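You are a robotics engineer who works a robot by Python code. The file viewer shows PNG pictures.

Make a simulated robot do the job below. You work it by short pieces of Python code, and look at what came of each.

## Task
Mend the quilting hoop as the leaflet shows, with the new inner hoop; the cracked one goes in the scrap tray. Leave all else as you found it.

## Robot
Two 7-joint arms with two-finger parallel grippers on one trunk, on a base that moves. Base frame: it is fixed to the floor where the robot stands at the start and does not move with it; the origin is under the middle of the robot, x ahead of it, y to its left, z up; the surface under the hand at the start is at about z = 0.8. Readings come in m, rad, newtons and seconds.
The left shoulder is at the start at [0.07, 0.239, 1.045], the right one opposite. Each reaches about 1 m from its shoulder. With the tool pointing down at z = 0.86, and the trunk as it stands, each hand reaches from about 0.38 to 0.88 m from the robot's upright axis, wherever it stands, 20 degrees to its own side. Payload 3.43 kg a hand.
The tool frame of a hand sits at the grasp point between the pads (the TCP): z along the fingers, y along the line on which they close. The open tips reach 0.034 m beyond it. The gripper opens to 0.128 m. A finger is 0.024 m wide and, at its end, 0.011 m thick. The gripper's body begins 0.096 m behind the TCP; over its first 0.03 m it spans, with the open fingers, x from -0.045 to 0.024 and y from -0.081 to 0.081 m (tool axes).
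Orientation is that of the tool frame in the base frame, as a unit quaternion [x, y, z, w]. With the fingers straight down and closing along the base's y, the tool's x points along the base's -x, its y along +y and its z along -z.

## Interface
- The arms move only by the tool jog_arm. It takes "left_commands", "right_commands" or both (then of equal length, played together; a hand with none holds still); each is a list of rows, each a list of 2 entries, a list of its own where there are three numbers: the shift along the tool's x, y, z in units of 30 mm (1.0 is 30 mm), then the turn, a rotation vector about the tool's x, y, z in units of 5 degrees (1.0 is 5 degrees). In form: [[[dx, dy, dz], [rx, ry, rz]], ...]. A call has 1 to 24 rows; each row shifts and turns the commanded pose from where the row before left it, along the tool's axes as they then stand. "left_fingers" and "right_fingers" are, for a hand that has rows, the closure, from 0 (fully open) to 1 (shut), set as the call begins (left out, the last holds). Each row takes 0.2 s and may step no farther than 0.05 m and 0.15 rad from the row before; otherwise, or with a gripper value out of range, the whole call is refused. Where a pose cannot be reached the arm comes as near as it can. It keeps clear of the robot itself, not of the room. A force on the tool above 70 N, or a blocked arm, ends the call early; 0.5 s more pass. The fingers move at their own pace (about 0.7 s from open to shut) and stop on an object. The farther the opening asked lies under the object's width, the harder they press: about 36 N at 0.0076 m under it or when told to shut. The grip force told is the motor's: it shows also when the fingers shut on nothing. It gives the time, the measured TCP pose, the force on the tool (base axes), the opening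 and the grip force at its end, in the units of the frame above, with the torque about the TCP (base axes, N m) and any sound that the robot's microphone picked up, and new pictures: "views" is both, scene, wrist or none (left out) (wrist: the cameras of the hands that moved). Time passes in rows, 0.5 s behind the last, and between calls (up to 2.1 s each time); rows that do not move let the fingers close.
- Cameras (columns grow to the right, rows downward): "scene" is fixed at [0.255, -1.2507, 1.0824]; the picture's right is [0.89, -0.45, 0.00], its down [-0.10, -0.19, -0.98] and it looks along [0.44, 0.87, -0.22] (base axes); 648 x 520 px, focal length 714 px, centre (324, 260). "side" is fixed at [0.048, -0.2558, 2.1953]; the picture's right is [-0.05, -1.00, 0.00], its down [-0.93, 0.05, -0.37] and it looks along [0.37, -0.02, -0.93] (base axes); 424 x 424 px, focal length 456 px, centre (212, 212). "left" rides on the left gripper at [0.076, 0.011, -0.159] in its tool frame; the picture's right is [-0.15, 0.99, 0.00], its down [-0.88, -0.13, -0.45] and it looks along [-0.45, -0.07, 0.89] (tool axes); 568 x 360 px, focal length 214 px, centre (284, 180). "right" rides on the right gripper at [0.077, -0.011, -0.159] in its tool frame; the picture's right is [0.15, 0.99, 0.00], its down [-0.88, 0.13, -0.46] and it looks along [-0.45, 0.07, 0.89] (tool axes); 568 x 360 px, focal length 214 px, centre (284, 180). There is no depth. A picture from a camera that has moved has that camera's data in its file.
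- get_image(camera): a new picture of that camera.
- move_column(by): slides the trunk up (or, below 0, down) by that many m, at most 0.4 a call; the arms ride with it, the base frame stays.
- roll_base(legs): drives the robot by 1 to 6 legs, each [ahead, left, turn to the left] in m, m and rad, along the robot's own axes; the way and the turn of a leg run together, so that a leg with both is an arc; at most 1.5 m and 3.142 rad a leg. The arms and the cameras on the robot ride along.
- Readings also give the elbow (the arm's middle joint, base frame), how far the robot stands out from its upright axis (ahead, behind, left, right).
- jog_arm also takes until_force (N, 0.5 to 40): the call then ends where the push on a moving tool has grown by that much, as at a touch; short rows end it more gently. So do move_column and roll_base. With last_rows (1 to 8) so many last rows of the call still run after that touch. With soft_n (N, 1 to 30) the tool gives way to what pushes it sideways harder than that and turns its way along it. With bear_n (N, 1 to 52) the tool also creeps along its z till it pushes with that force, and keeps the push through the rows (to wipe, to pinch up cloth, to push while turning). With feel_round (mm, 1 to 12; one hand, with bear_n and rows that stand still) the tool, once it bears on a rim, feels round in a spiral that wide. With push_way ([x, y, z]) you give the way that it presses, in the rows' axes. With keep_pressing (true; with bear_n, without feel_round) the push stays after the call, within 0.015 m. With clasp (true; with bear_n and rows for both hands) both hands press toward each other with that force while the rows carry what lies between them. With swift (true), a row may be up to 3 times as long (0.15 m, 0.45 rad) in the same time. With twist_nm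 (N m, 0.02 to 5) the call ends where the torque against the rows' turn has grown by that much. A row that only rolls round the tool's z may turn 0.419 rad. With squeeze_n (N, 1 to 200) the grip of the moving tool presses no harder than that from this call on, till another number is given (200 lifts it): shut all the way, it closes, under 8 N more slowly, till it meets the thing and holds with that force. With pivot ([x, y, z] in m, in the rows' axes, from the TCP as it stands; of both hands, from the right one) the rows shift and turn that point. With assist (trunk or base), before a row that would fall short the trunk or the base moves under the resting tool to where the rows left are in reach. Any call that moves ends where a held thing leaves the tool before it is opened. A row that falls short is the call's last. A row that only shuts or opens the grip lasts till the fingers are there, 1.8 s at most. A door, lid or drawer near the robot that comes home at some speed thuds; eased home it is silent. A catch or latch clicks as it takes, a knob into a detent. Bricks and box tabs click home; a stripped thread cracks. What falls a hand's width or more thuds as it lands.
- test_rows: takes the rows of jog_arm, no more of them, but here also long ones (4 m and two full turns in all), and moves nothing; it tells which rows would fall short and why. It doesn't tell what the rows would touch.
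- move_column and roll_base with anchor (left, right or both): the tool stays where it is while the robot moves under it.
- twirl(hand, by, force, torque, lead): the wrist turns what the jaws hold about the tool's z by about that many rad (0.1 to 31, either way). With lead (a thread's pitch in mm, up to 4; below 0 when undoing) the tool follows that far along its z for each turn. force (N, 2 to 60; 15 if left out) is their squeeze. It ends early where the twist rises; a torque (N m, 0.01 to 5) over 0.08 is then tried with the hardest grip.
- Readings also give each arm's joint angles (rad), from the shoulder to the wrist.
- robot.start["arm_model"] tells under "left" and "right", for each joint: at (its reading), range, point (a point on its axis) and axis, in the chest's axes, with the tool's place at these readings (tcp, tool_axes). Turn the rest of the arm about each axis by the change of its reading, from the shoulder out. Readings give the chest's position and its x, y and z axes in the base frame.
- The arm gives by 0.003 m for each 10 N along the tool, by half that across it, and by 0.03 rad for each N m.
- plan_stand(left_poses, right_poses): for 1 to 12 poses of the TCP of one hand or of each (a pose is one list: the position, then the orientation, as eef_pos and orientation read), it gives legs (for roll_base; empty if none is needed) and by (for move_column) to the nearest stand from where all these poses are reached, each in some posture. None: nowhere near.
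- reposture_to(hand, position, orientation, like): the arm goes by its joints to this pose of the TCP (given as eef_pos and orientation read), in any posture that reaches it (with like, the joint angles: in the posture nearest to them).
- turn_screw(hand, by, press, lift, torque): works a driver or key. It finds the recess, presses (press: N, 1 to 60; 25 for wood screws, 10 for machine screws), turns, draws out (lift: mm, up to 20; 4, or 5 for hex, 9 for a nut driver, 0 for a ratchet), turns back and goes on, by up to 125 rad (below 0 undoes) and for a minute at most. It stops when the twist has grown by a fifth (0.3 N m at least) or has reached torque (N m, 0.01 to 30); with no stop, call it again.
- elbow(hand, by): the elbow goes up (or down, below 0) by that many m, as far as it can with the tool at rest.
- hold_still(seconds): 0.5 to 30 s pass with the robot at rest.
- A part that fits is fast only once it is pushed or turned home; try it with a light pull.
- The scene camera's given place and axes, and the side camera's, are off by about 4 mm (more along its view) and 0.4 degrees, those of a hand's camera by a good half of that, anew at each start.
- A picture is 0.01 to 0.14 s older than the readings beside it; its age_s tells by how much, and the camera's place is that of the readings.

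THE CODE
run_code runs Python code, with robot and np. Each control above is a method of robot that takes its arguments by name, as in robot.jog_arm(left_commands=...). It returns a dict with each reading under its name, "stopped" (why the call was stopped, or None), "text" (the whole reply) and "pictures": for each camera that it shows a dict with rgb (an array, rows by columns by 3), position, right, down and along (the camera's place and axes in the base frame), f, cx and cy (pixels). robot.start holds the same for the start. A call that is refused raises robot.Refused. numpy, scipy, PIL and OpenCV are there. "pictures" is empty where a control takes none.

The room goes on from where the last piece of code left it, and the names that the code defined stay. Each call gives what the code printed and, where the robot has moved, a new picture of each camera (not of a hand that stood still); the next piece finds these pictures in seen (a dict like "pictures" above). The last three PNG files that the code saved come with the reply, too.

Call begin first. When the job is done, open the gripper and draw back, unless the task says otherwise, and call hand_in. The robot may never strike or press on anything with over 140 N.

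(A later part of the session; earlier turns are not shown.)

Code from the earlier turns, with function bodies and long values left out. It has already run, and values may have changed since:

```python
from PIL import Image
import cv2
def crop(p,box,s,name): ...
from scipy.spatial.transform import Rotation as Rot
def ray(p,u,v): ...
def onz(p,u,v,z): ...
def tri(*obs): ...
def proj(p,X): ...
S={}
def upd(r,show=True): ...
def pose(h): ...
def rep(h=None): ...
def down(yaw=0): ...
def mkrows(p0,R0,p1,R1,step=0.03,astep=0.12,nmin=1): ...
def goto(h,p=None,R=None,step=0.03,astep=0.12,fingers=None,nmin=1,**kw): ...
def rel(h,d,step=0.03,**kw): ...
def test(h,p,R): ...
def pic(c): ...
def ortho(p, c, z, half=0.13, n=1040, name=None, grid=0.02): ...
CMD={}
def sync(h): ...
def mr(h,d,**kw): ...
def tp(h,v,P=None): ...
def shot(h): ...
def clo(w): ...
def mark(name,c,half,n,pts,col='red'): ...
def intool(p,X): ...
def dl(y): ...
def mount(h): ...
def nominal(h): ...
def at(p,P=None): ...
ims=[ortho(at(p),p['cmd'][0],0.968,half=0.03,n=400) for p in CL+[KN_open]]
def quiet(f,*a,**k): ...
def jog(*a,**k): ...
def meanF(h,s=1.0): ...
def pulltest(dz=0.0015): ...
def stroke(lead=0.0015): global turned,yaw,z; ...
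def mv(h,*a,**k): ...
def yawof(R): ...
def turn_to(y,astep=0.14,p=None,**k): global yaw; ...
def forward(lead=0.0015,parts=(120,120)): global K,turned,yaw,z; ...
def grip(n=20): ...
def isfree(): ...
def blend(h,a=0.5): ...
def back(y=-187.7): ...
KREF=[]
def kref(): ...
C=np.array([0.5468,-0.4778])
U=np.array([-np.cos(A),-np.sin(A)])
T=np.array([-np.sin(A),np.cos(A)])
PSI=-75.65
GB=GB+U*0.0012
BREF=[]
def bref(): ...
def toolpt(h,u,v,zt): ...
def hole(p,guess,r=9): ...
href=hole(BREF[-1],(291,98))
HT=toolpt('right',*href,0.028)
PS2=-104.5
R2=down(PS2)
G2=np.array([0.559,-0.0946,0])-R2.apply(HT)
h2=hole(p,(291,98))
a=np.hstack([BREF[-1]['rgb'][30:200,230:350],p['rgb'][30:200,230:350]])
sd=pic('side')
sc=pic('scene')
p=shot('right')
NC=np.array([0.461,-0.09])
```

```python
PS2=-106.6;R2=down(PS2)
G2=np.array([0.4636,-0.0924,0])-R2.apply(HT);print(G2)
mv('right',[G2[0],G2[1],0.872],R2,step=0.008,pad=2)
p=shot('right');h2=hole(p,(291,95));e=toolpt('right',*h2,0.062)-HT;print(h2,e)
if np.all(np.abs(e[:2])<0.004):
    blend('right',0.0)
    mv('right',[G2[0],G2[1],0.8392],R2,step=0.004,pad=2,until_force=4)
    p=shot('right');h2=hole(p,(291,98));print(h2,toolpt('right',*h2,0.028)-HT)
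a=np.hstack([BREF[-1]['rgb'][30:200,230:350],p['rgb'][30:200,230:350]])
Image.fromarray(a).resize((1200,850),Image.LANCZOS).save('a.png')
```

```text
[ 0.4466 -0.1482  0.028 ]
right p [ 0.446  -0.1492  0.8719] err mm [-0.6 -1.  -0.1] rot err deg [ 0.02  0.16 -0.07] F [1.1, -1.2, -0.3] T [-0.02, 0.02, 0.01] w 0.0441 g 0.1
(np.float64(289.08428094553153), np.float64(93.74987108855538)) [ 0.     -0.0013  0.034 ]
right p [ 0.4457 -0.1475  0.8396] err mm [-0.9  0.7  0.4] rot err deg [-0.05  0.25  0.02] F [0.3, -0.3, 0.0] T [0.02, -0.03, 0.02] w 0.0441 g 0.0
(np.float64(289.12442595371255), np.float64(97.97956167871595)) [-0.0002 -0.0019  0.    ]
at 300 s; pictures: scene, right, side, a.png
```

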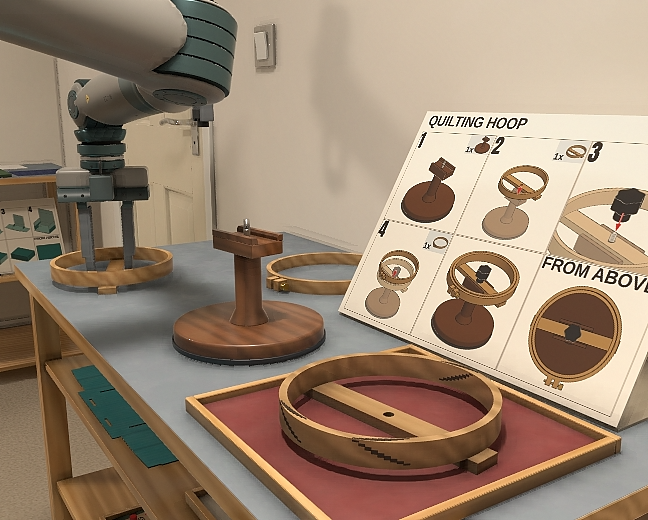

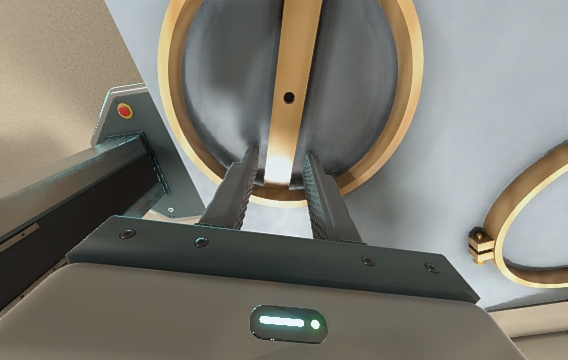

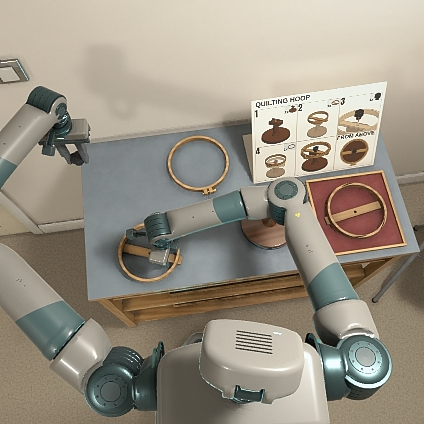

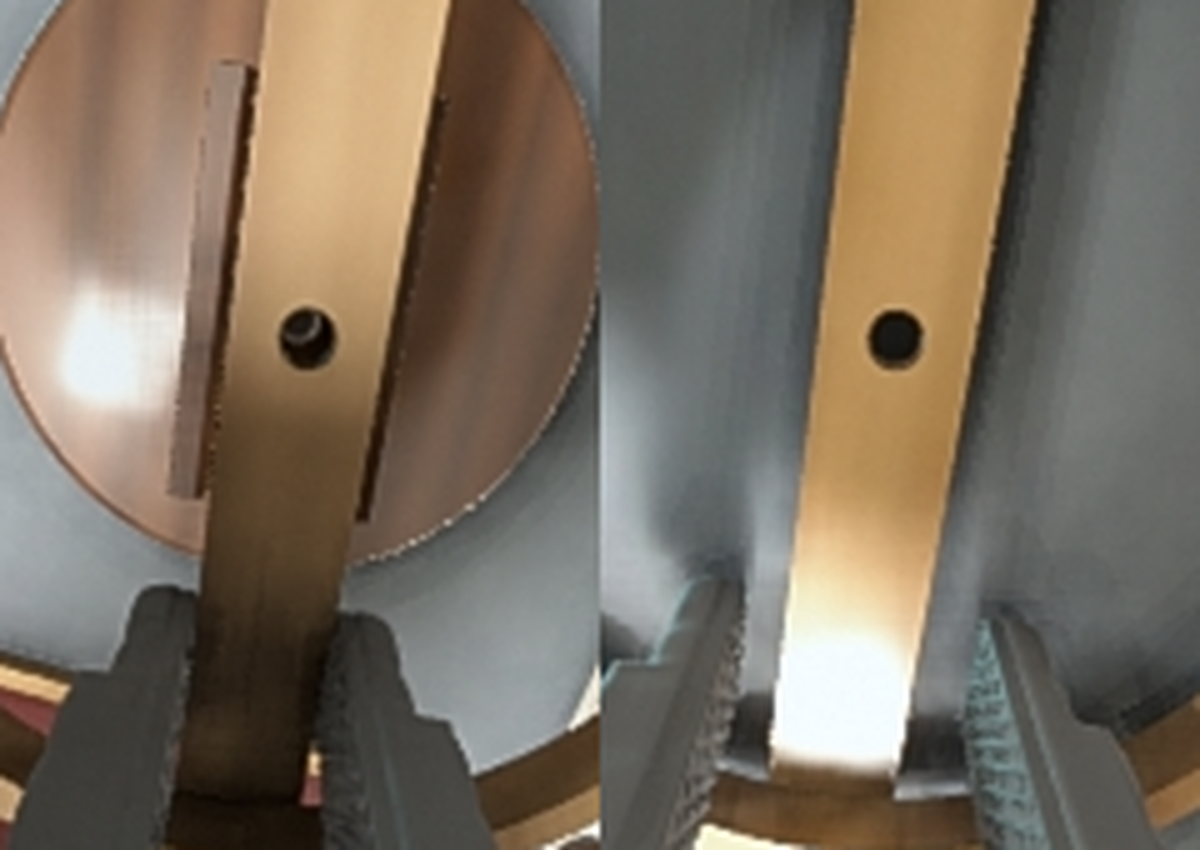

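```python
mr('right',R2.apply([0,-0.0012,0.0012]),pad=1)
mv('right',fingers=1.0,pad=6,squeeze_n=10)
mv('right',fingers=1.0,pad=3,squeeze_n=200)
mr('right',[0,0,0.02],step=0.004,pad=2,until_force=6)
p=shot('right');h2=hole(p,(291,98));print(h2,toolpt('right',*h2,0.028)-HT)
if abs(S['right_gripper_width']-0.025)<0.002 and np.linalg.norm(np.array(h2)-href)<3:
    mv('right',[0.46,-0.16,1.02],step=0.02);blend('right')
    mv('right',[GB[0],GB[1],1.02],down(PSI+0.2),step=0.02,pad=1);blend('right')
    mv('right',[GB[0],GB[1],1.001],down(PSI+0.2),step=0.006,pad=3)
    p=shot('right')
a=np.hstack([BREF[-1]['rgb'][30:200,230:350],p['rgb'][30:200,230:350]])
Image.fromarray(a).resize((1200,850),Image.LANCZOS).save('a.png')
sc=pic('scene')
a=np.vstack([BREF[-1]['sc']['rgb'][160:270,150:350],sc['rgb'][160:270,150:350]])
Image.fromarray(a).resize((1000,1100),Image.LANCZOS).save('b.png')
```

```text
right p [ 0.4451 -0.1489  0.8386] err mm [-0.4 -1.1  0.6] rot err deg [0.02 0.16 0.02] F [0.5, 0.1, 0.1] T [0.03, -0.01, 0.04] w 0.0441 g 0.2
right p [ 0.4449 -0.1488  0.8385] err mm [-0.6 -1.   0.5] rot err deg [0.12 0.23 0.02] F [0.9, -0.1, -0.3] T [-0.07, -0.01, 0.0] w 0.0256 g 8.7
right p [ 0.4453 -0.1487  0.8385] err mm [-0.2 -0.9  0.5] rot err deg [-0.05  0.25  0.09] F [0.1, -0.2, -0.2] T [0.07, 0.02, 0.01] w 0.0251 g 34.6
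right p [ 0.4442 -0.1474  0.8585] err mm [-1.3  0.4  0.5] rot err deg [-0.11  0.34  0.02] F [-0.3, -0.5, -0.9] T [-0.09, 0.05, -0.02] w 0.0251 g 35.2
(np.float64(291.6145361206179), np.float64(97.95562390158172)) [0.0001 0.0001 0.    ]
right p [ 0.4606 -0.1595  1.0202] err mm [0.6 0.5 0.2] rot err deg [-0.11  0.34  0.02] F [0.1, -0.6, -1.5] T [-0.03, 0.06, 0.0] w 0.0251 g 35.3
right p [ 0.5603 -0.5368  1.0194] err mm [-2.2 -0.9 -0.6] rot err deg [-0.46 -0.22  0.15] F [0.4, 0.1, -1.2] T [-0.08, -0.04, 0.0] w 0.0251 g 35.3
right p [ 0.5629 -0.5356  1.0022] err mm [0.4 0.3 1.2] rot err deg [ 0.18 -0.14  0.15] F [-0.3, 0.5, -0.8] T [-0.09, 0.01, -0.01] w 0.0251 g 34.8
at 315 s; pictures: scene, right, side, a.png, b.png
```

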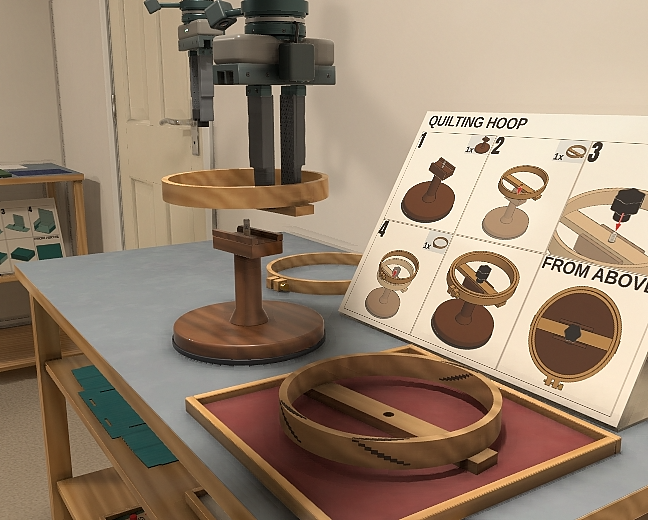

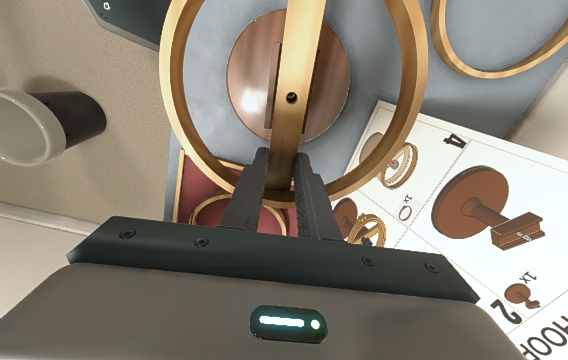

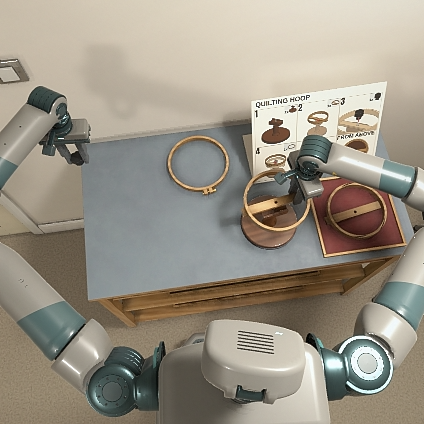

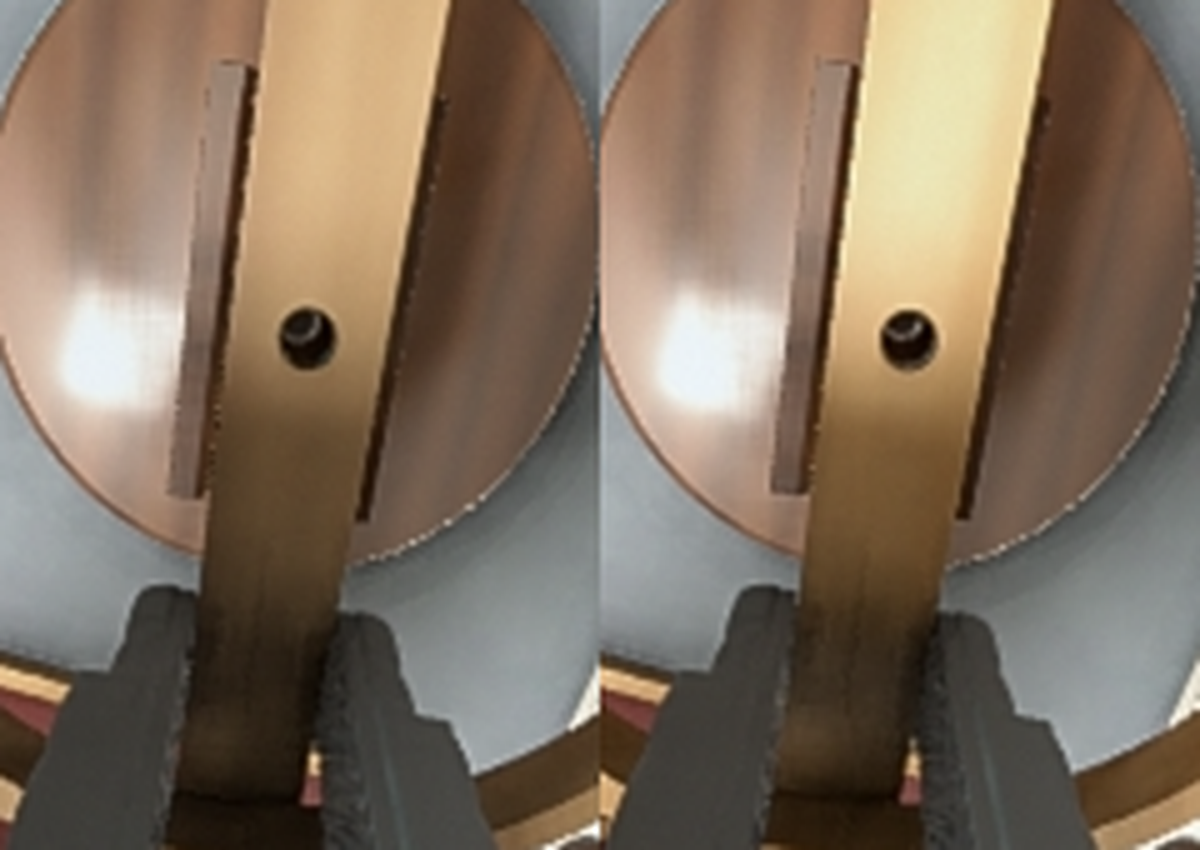

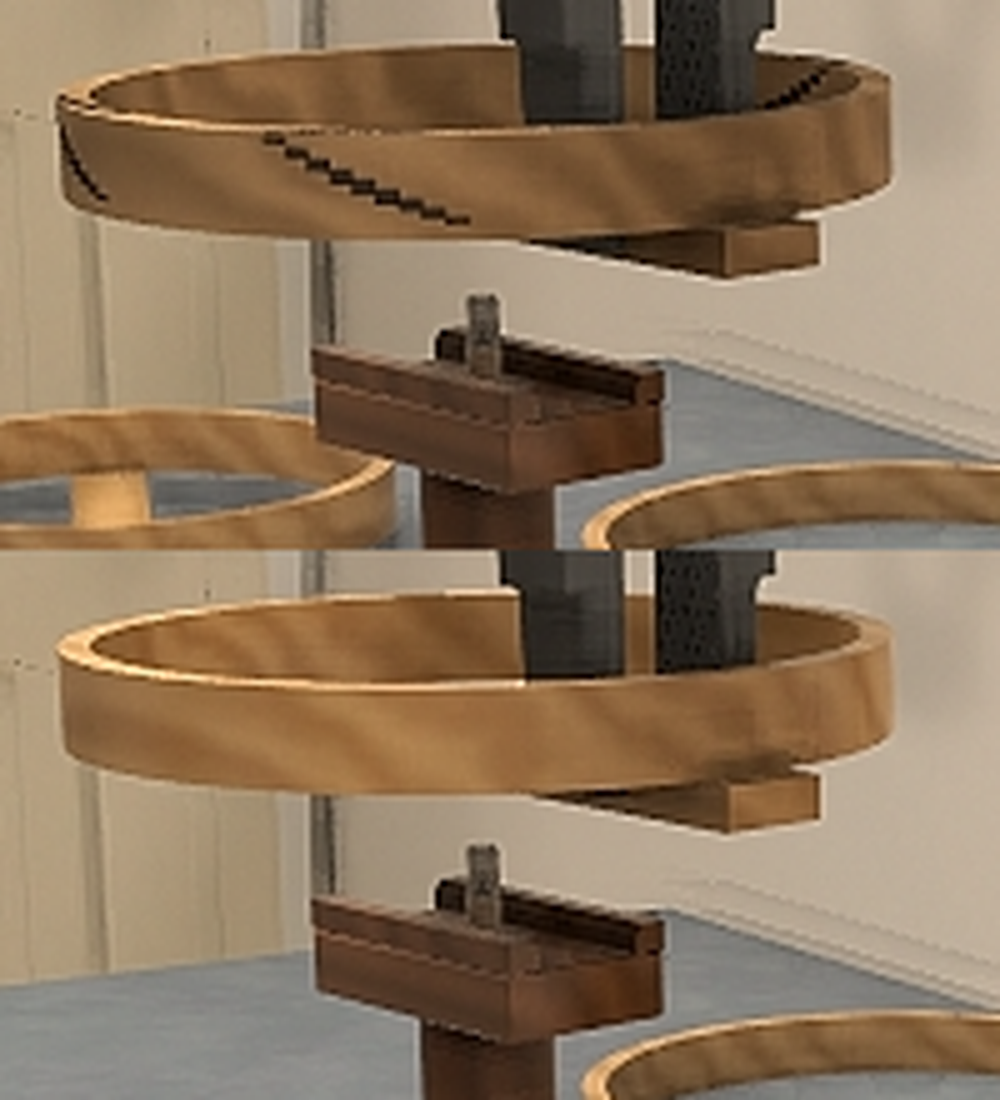

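```python
mr('right',U*0.0003,pad=1,quiet=True)
ims=[]
for zt in(0.989,0.978,0.968):
    r=mv('right',[*CMD['right'][0][:2],zt],step=0.002,until_force=3,pad=1)
    ims.append(shot('right')['rgb'][30:170,255:330])
    if r['stopped']:break
else:
    r=mr('right',[0,0,-0.013],step=0.001,until_force=3.5)
    ims.append(shot('right')['rgb'][30:170,255:330])
print(meanF('right'))
ims.append(BREF[0]['rgb'][30:170,255:330])
a=np.hstack(ims);Image.fromarray(a).resize((a.shape[1]*4,560),Image.LANCZOS).save('a.png')
sc=pic('scene')
a=np.vstack([BREF[0]['sc']['rgb'][180:280,150:350],sc['rgb'][180:280,150:350]])
Image.fromarray(a).resize((1000,1000),Image.LANCZOS).save('b.png')
```

```text
Traceback (most recent call last):
  File "code40", line 2, in <module>
    mr('right',U*0.0003,pad=1,quiet=True)
    ~~^^^^^^^^^^^^^^^^^^^^^^^^^^^^^^^^^^^
  File "code6", line 15, in mr
    def mr(h,d,**kw): return mv(h,CMD[h][0]+np.array(d),None,**kw)
                                  ~~~~~~~~~^~~~~~~~~~~~
ValueError: operands could not be broadcast together with shapes (3,) (2,)
at 315 s; pictures: none, as the robot has not moved
```

```python
mr('right',[*(U*0.0003),0],pad=1,quiet=True)
ims=[]
for zt in(0.989,0.978,0.968):
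    r=mv('right',[*CMD['right'][0][:2],zt],step=0.002,until_force=3,pad=1)
    ims.append(shot('right')['rgb'][30:170,255:330])
    if r['stopped']:break
else:
    r=mr('right',[0,0,-0.013],step=0.001,until_force=3.5)
    ims.append(shot('right')['rgb'][30:170,255:330])
print(meanF('right'))
ims.append(BREF[0]['rgb'][30:170,255:330])
a=np.hstack(ims);Image.fromarray(a).resize((a.shape[1]*4,560),Image.LANCZOS).save('a.png')
sc=pic('scene')
a=np.vstack([BREF[0]['sc']['rgb'][180:280,150:350],sc['rgb'][180:280,150:350]])
Image.fromarray(a).resize((1000,1000),Image.LANCZOS).save('b.png')
```

```text
right p [ 0.5633 -0.5365  0.9889] err mm [ 1.1 -0.5 -0.1] rot err deg [ 0.25 -0.05  0.15] F [-0.2, -0.8, -1.4] T [-0.05, 0.0, 0.01] w 0.0251 g 34.7
STOPPED: stopped in row 5 (right hand): the force on the tool changed by as much as was asked; the commanded pose now lies on the row's line, as far along as the tool got
  > stopped in row 5 (right hand): the force on the tool changed by as much as was asked; the commanded pose now lies on the row's line, as far along as the tool got
right p [ 0.5631 -0.5369  0.9843] err mm [ 0.9 -0.9  6.3] rot err deg [0.32 0.04 0.15] F [-0.1, -0.2, -0.5] T [0.0, -0.02, -0.05] w 0.0251 g 34.8
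(array([ 0.5,  0.2, -0.3]), array([ 0.  , -0.01,  0.  ]))
at 320 s; pictures: scene, right, side, a.png, b.png
```

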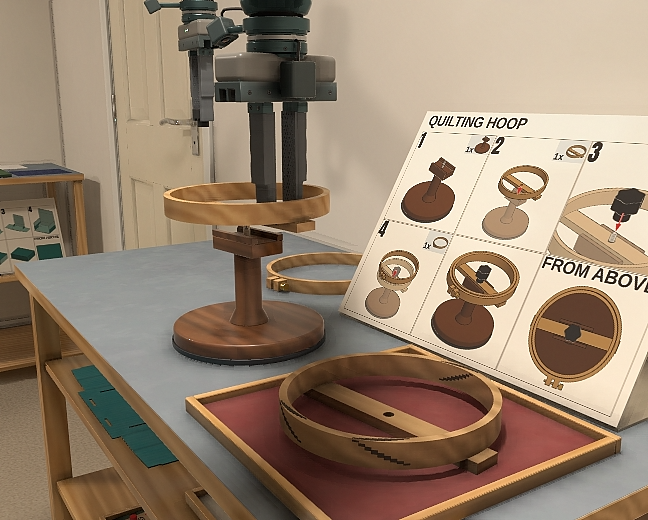

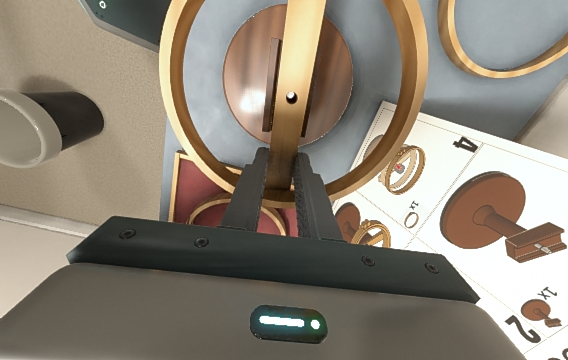

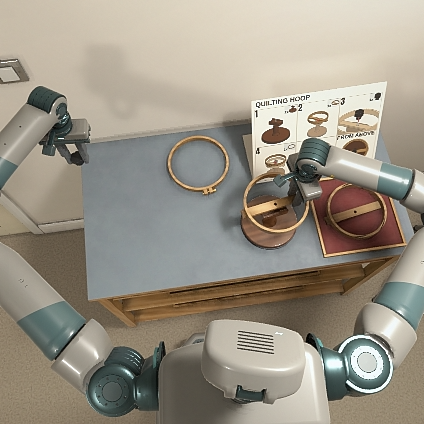

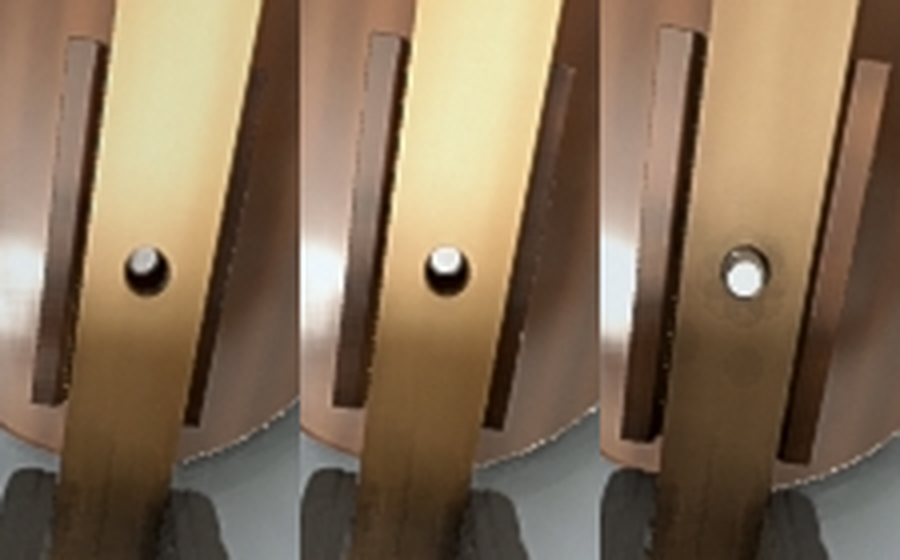

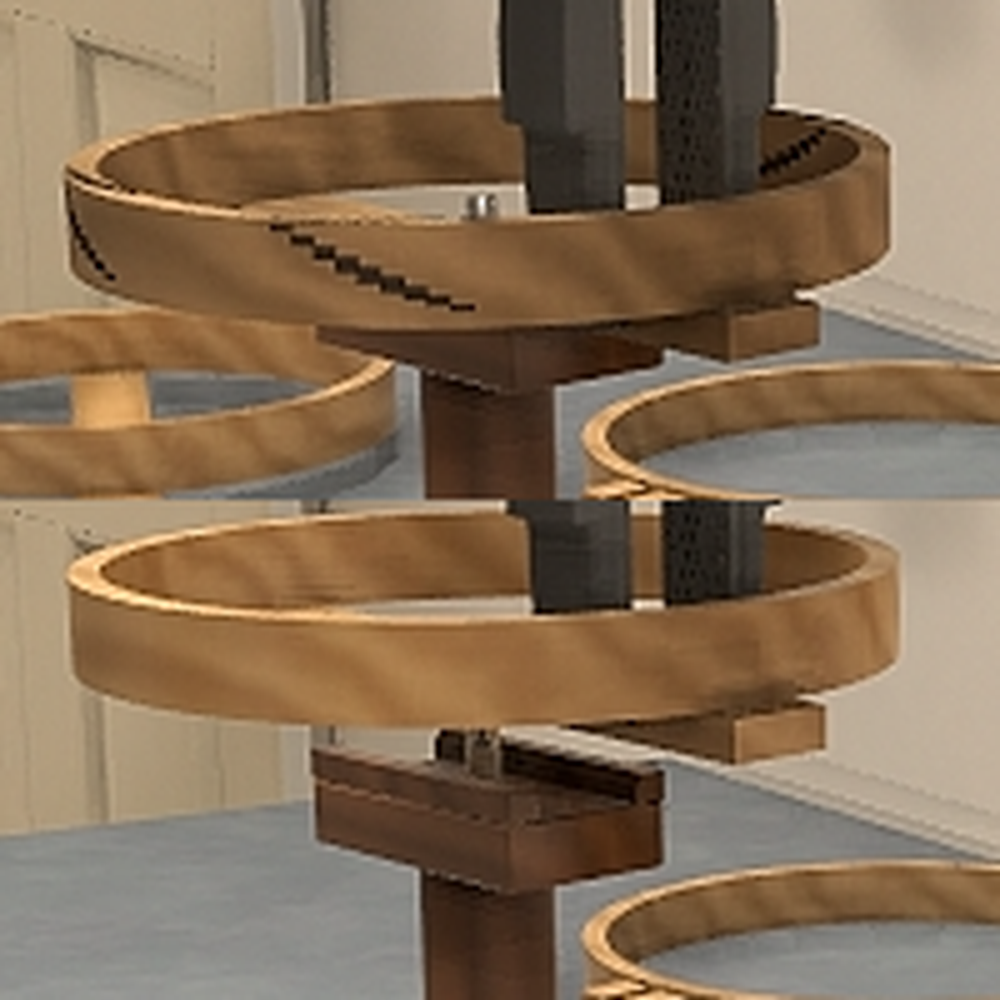

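```python
mr('right',[0,0,0.002],pad=1)
mr('right',[*(T*0.0014+U*0.0002),0],pad=2)
ims=[shot('right')['rgb'][30:170,255:330]]
for zt in(0.978,0.968):
    r=mv('right',[*CMD['right'][0][:2],zt],step=0.0015,until_force=3,pad=1)
    ims.append(shot('right')['rgb'][30:170,255:330])
    if r['stopped']:break
else:
    r=mr('right',[0,0,-0.013],step=0.001,until_force=3.5)
    ims.append(shot('right')['rgb'][30:170,255:330])
print(meanF('right'))
ims.append(BREF[0]['rgb'][30:170,255:330])
a=np.hstack(ims);Image.fromarray(a).resize((a.shape[1]*4,560),Image.LANCZOS).save('a.png')
sc=pic('scene')
a=np.vstack([BREF[0]['sc']['rgb'][180:280,150:350],sc['rgb'][180:280,150:350]])
Image.fromarray(a).resize((1000,1000),Image.LANCZOS).save('b.png')
```

```text
right p [ 0.5641 -0.5369  0.9863] err mm [1. 0. 0.] rot err deg [-0.14 -0.18 -0.  ] F [-0.6, -0.5, -1.1] T [-0.06, -0.03, 0.0] w 0.0251 g 35.0
right p [ 0.5622 -0.5345  0.9871] err mm [-0.4  1.1  0.8] rot err deg [-0.14 -0.18 -0.  ] F [-1.1, 0.1, -1.7] T [-0.02, -0.01, -0.01] w 0.0251 g 35.7
right p [ 0.5617 -0.536   0.9781] err mm [-0.9 -0.4  0.1] rot err deg [-0.14 -0.18 -0.  ] F [-0.7, -0.3, -1.3] T [-0.03, -0.02, 0.02] w 0.0251 g 35.7
right p [ 0.5625 -0.5347  0.9694] err mm [-0.1  0.9  1.4] rot err deg [-0.07 -0.09 -0.  ] F [-1.1, -0.6, -0.6] T [-0.02, 0.01, -0.04] w 0.0251 g 34.9
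STOPPED: stopped in row 10 (right hand): the force on the tool changed by as much as was asked; the commanded pose now lies on the row's line, as far along as the tool got
  > stopped in row 10 (right hand): the force on the tool changed by as much as was asked; the commanded pose now lies on the row's line, as far along as the tool got
right p [ 0.5625 -0.5348  0.9622] err mm [-0.1  0.8  7.2] rot err deg [-0.14 -0.18 -0.  ] F [0.8, 0.5, -0.2] T [-0.07, 0.0, -0.01] w 0.0251 g 35.1
(array([-0.5, -0.3, -0.5]), array([-0.07,  0.01,  0.02]))
at 328 s; pictures: scene, right, side, a.png, b.png
```

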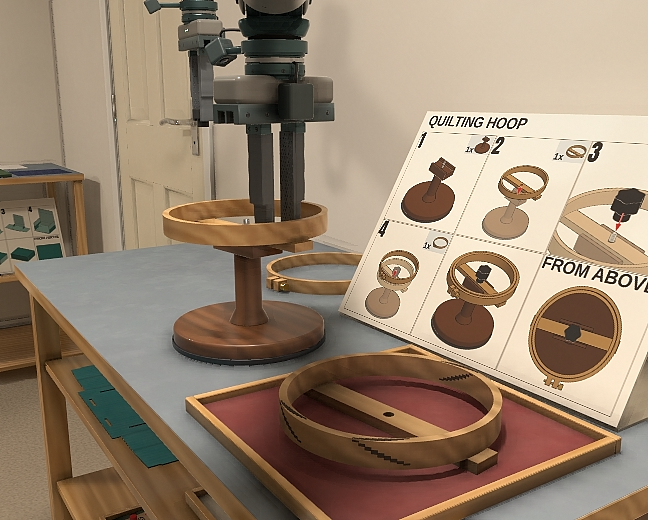

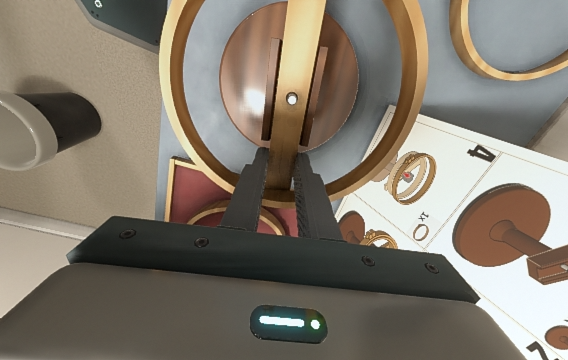

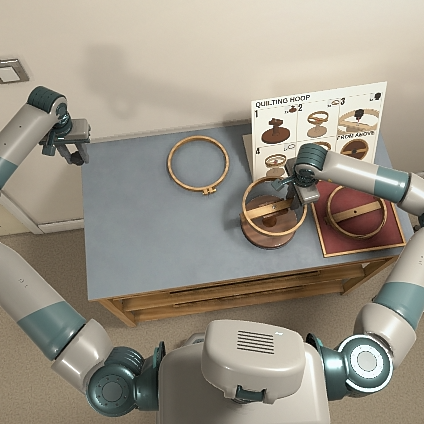

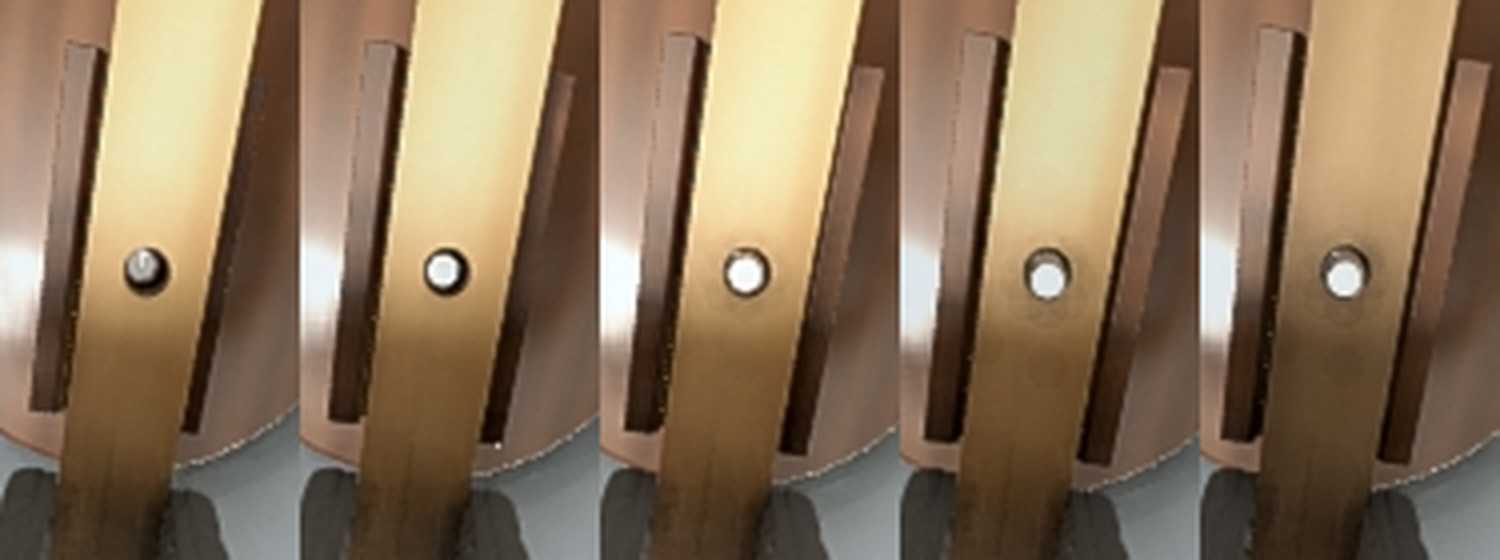

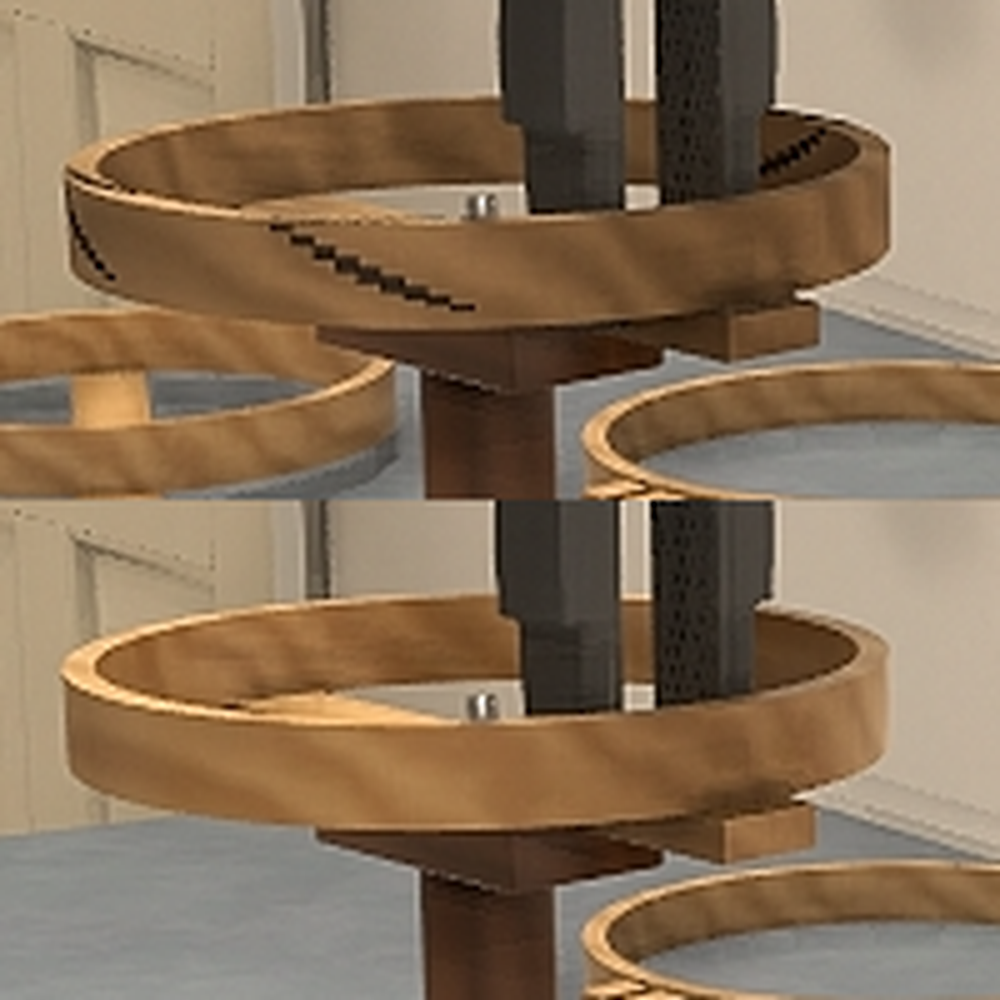

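```python
mv('right',fingers=clo(0.044),pad=4)
mr('right',[0,0,0.035],step=0.006,until_force=4,pad=1)
p=shot('right');NEW_seated=p
ortho(at(p),C,0.934,half=0.11,n=880,name='c.png',grid=0.01)
mr('right',[0,0,0.09],step=0.025)
mv('right',[0.50,-0.80,1.13],down(-20),step=0.03,fingers=clo(0.075))
sync('left')
Rk=KREF[1]['cmd'][1]
mv('left',[0.58,-0.25,1.08],down(20),step=0.025)
mv('left',[0.5465,-0.4785,1.065],down(52.4),step=0.025,pad=1);blend('left')
mv('left',[0.5465,-0.4785,1.023],down(52.4),step=0.01,pad=3)
p=shot('left');p['sc']=pic('scene')
def cmpk(p,k):
    a=np.hstack([q['sc']['rgb'][150:260,205:290] for q in(KREF[k],p)])
    Image.fromarray(a).resize((1190,770),Image.LANCZOS).save('a.png')
    a=np.hstack([q['rgb'][90:200,240:330] for q in(KREF[k],p)])
    Image.fromarray(a).resize((1260,770),Image.LANCZOS).save('b.png')
cmpk(p,3);rep('left')
```

```text
right p [ 0.5622 -0.5349  0.9624] err mm [-0.3 -0.1  0.2] rot err deg [0.07 0.09 0.  ] F [0.7, 0.4, 0.7] T [-0.01, -0.01, -0.02] w 0.0443 g 0.0
right p [ 0.5612 -0.5349  0.9978] err mm [-1.3 -0.1  0.6] rot err deg [0.07 0.09 0.  ] F [0.3, -0.4, -0.9] T [0.02, -0.02, -0.01] w 0.0443 g 0.0
right p [ 0.5624 -0.5359  1.0868] err mm [-0.1 -1.1 -0.4] rot err deg [0.07 0.09 0.  ] F [0.8, -0.3, 0.0] T [0.0, -0.01, 0.02] w 0.0443 g 0.1
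right p [ 0.5005 -0.8002  1.1289] err mm [ 0.5 -0.2 -1.1] rot err deg [ 0.23 -0.04 -0.28] F [0.4, 0.4, -0.6] T [-0.01, 0.0, 0.01] w 0.0751 g 0.1
left p [ 0.5782 -0.2503  1.0798] err mm [-1.8 -0.3 -0.2] rot err deg [-0.13  0.09 -0.3 ] F [-0.2, -0.9, 0.0] T [0.01, -0.04, 0.01] w 0.0352 g 17.8
left p [ 0.5449 -0.4778  1.0656] err mm [-1.6  0.7  0.6] rot err deg [-0.1  -0.05 -0.04] F [-0.6, -0.2, -0.2] T [0.01, 0.05, 0.02] w 0.0352 g 17.2
left p [ 0.5467 -0.4788  1.021 ] err mm [ 0.2 -0.3 -2. ] rot err deg [ 0.    0.   -0.04] F [-0.3, 0.2, 0.0] T [-0.01, -0.04, 0.0] w 0.0352 g 17.3
left p [ 0.5467 -0.4788  1.021 ] z [ 0.  0. -1.] y [-0.7919  0.6107  0.    ] F [-0.3, 0.2, 0.0] T [-0.01, -0.04, 0.0] w 0.0352 g 17.3 
   q [1.927, -0.134, -1.988, 1.461, 2.004, -1.176, 2.346] elb [0.467, -0.1685, 1.3772]
at 344 s; pictures: scene, right, left, side, c.png, a.png, b.png
```

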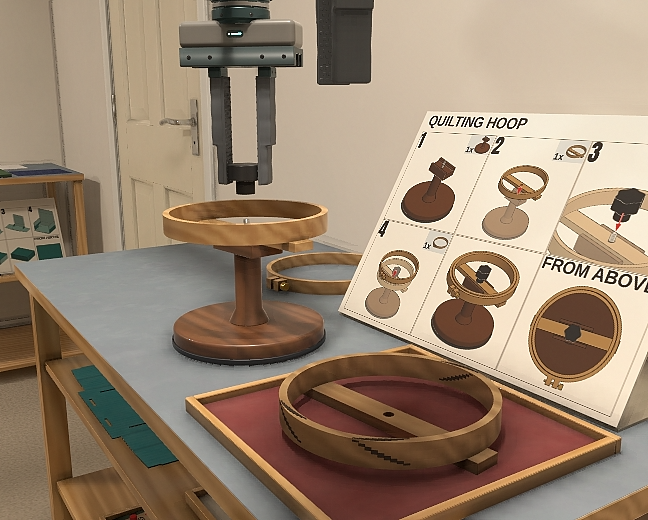

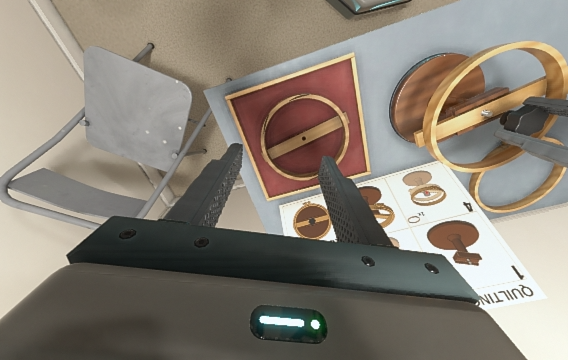

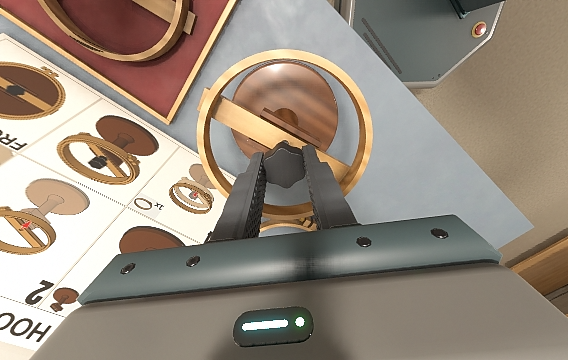

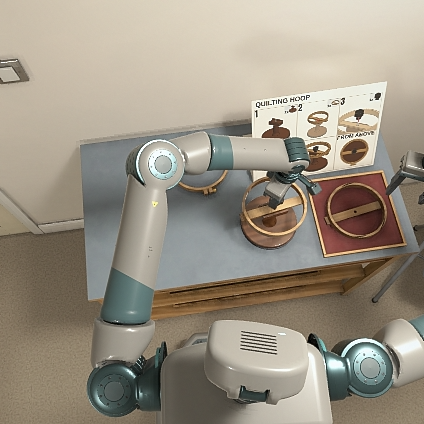

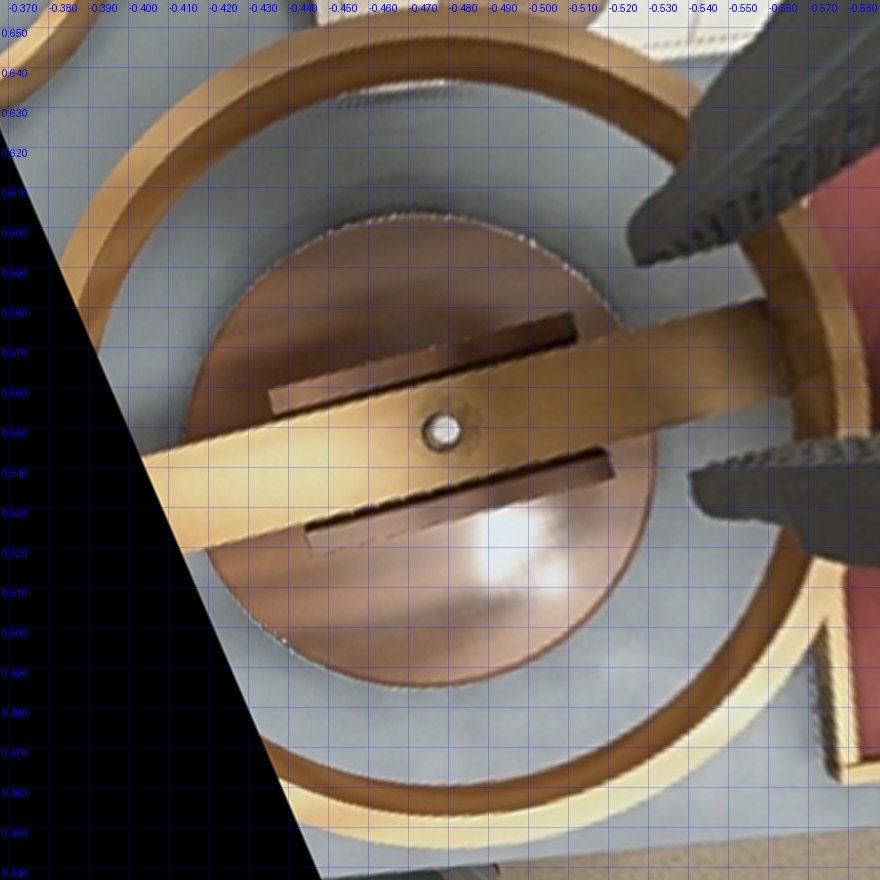

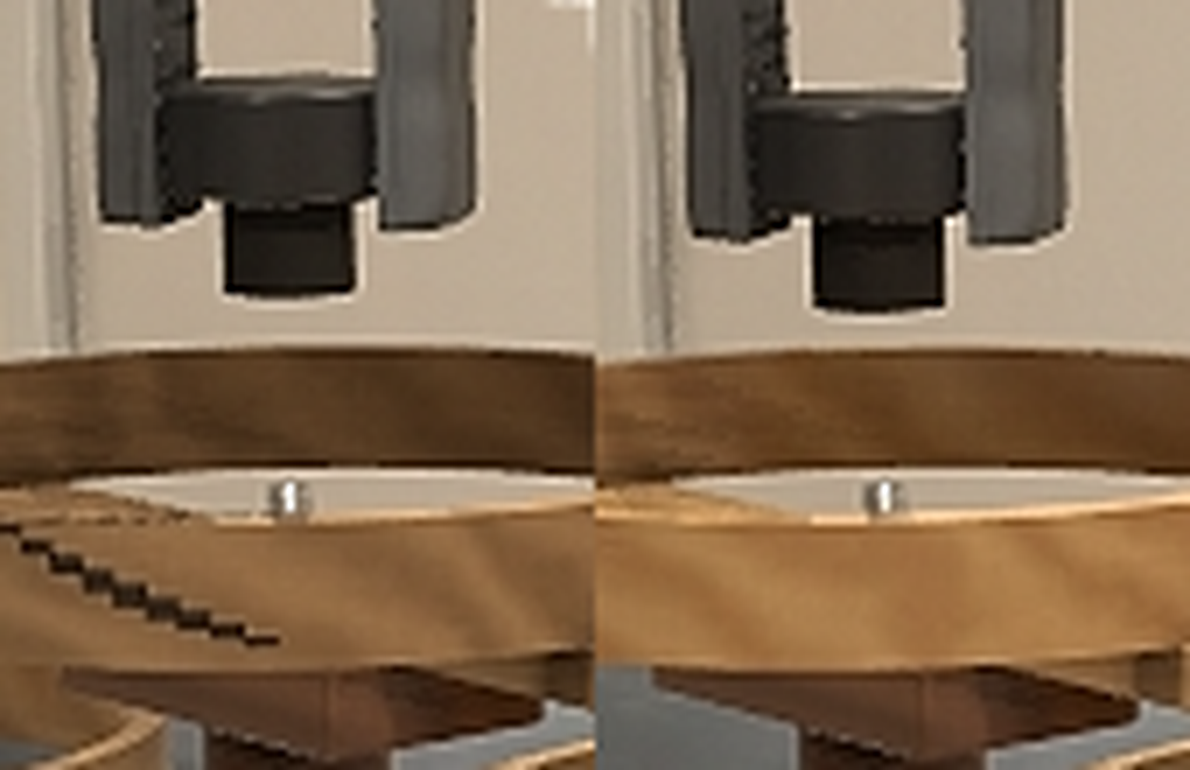

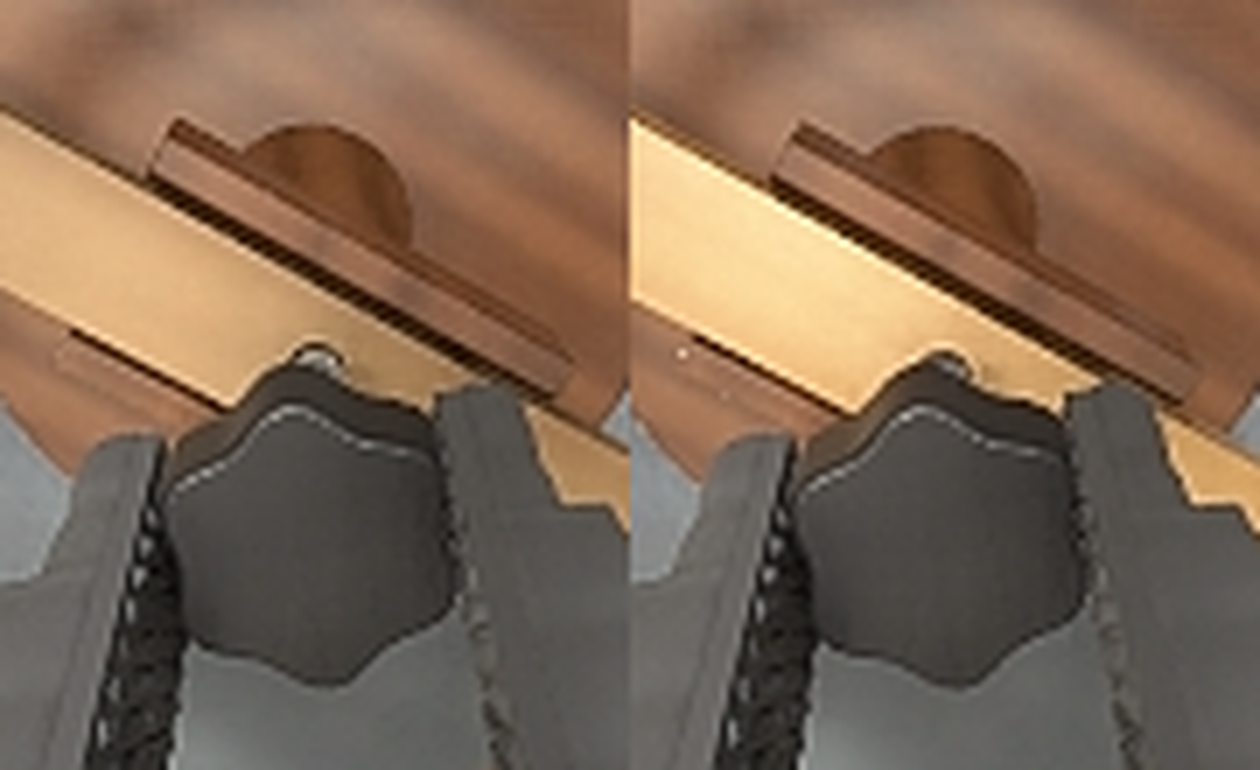

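```python
mr('left',[0.00085,-0.0005,0],pad=1,quiet=True)
mr('left',[0,0,-0.0255],step=0.003,pad=3,until_force=3)
p=shot('left');p['sc']=pic('scene');cmpk(p,1)
def shift(a,b,box):
    f=lambda im:cv2.GaussianBlur(cv2.cvtColor(im,cv2.COLOR_RGB2GRAY).astype('f4'),(0,0),0.8)
    A,B=f(a),f(b);x0,y0,x1,y1=box
    W=np.float32([[1,0,x0],[0,1,y0]])
    cc,W=cv2.findTransformECC(A[y0:y1,x0:x1],B,W,cv2.MOTION_TRANSLATION,(3,100,1e-6),None,1)
    return np.round([W[0,2]-x0,W[1,2]-y0,cc],2)
print('hand',shift(KREF[1]['rgb'],p['rgb'],(262,106,305,130)))
print('scene fingers',shift(KREF[1]['sc']['rgb'],p['sc']['rgb'],(208,150,285,198)))
print('scene stand',shift(KREF[1]['sc']['rgb'],p['sc']['rgb'],(225,262,268,320)))
```

```text
left p [ 0.5473 -0.48    0.9957] err mm [-0.  -1.  -1.8] rot err deg [ 0.    0.   -0.04] F [0.3, 0.2, 0.4] T [0.03, 0.01, -0.02] w 0.0352 g 17.4
hand [ 0.24 -0.2   0.97]
scene fingers [-0.05 -1.58  1.  ]
scene stand [ 0.07 -0.27  0.97]
at 347 s; pictures: scene, left, side, a.png, b.png
```

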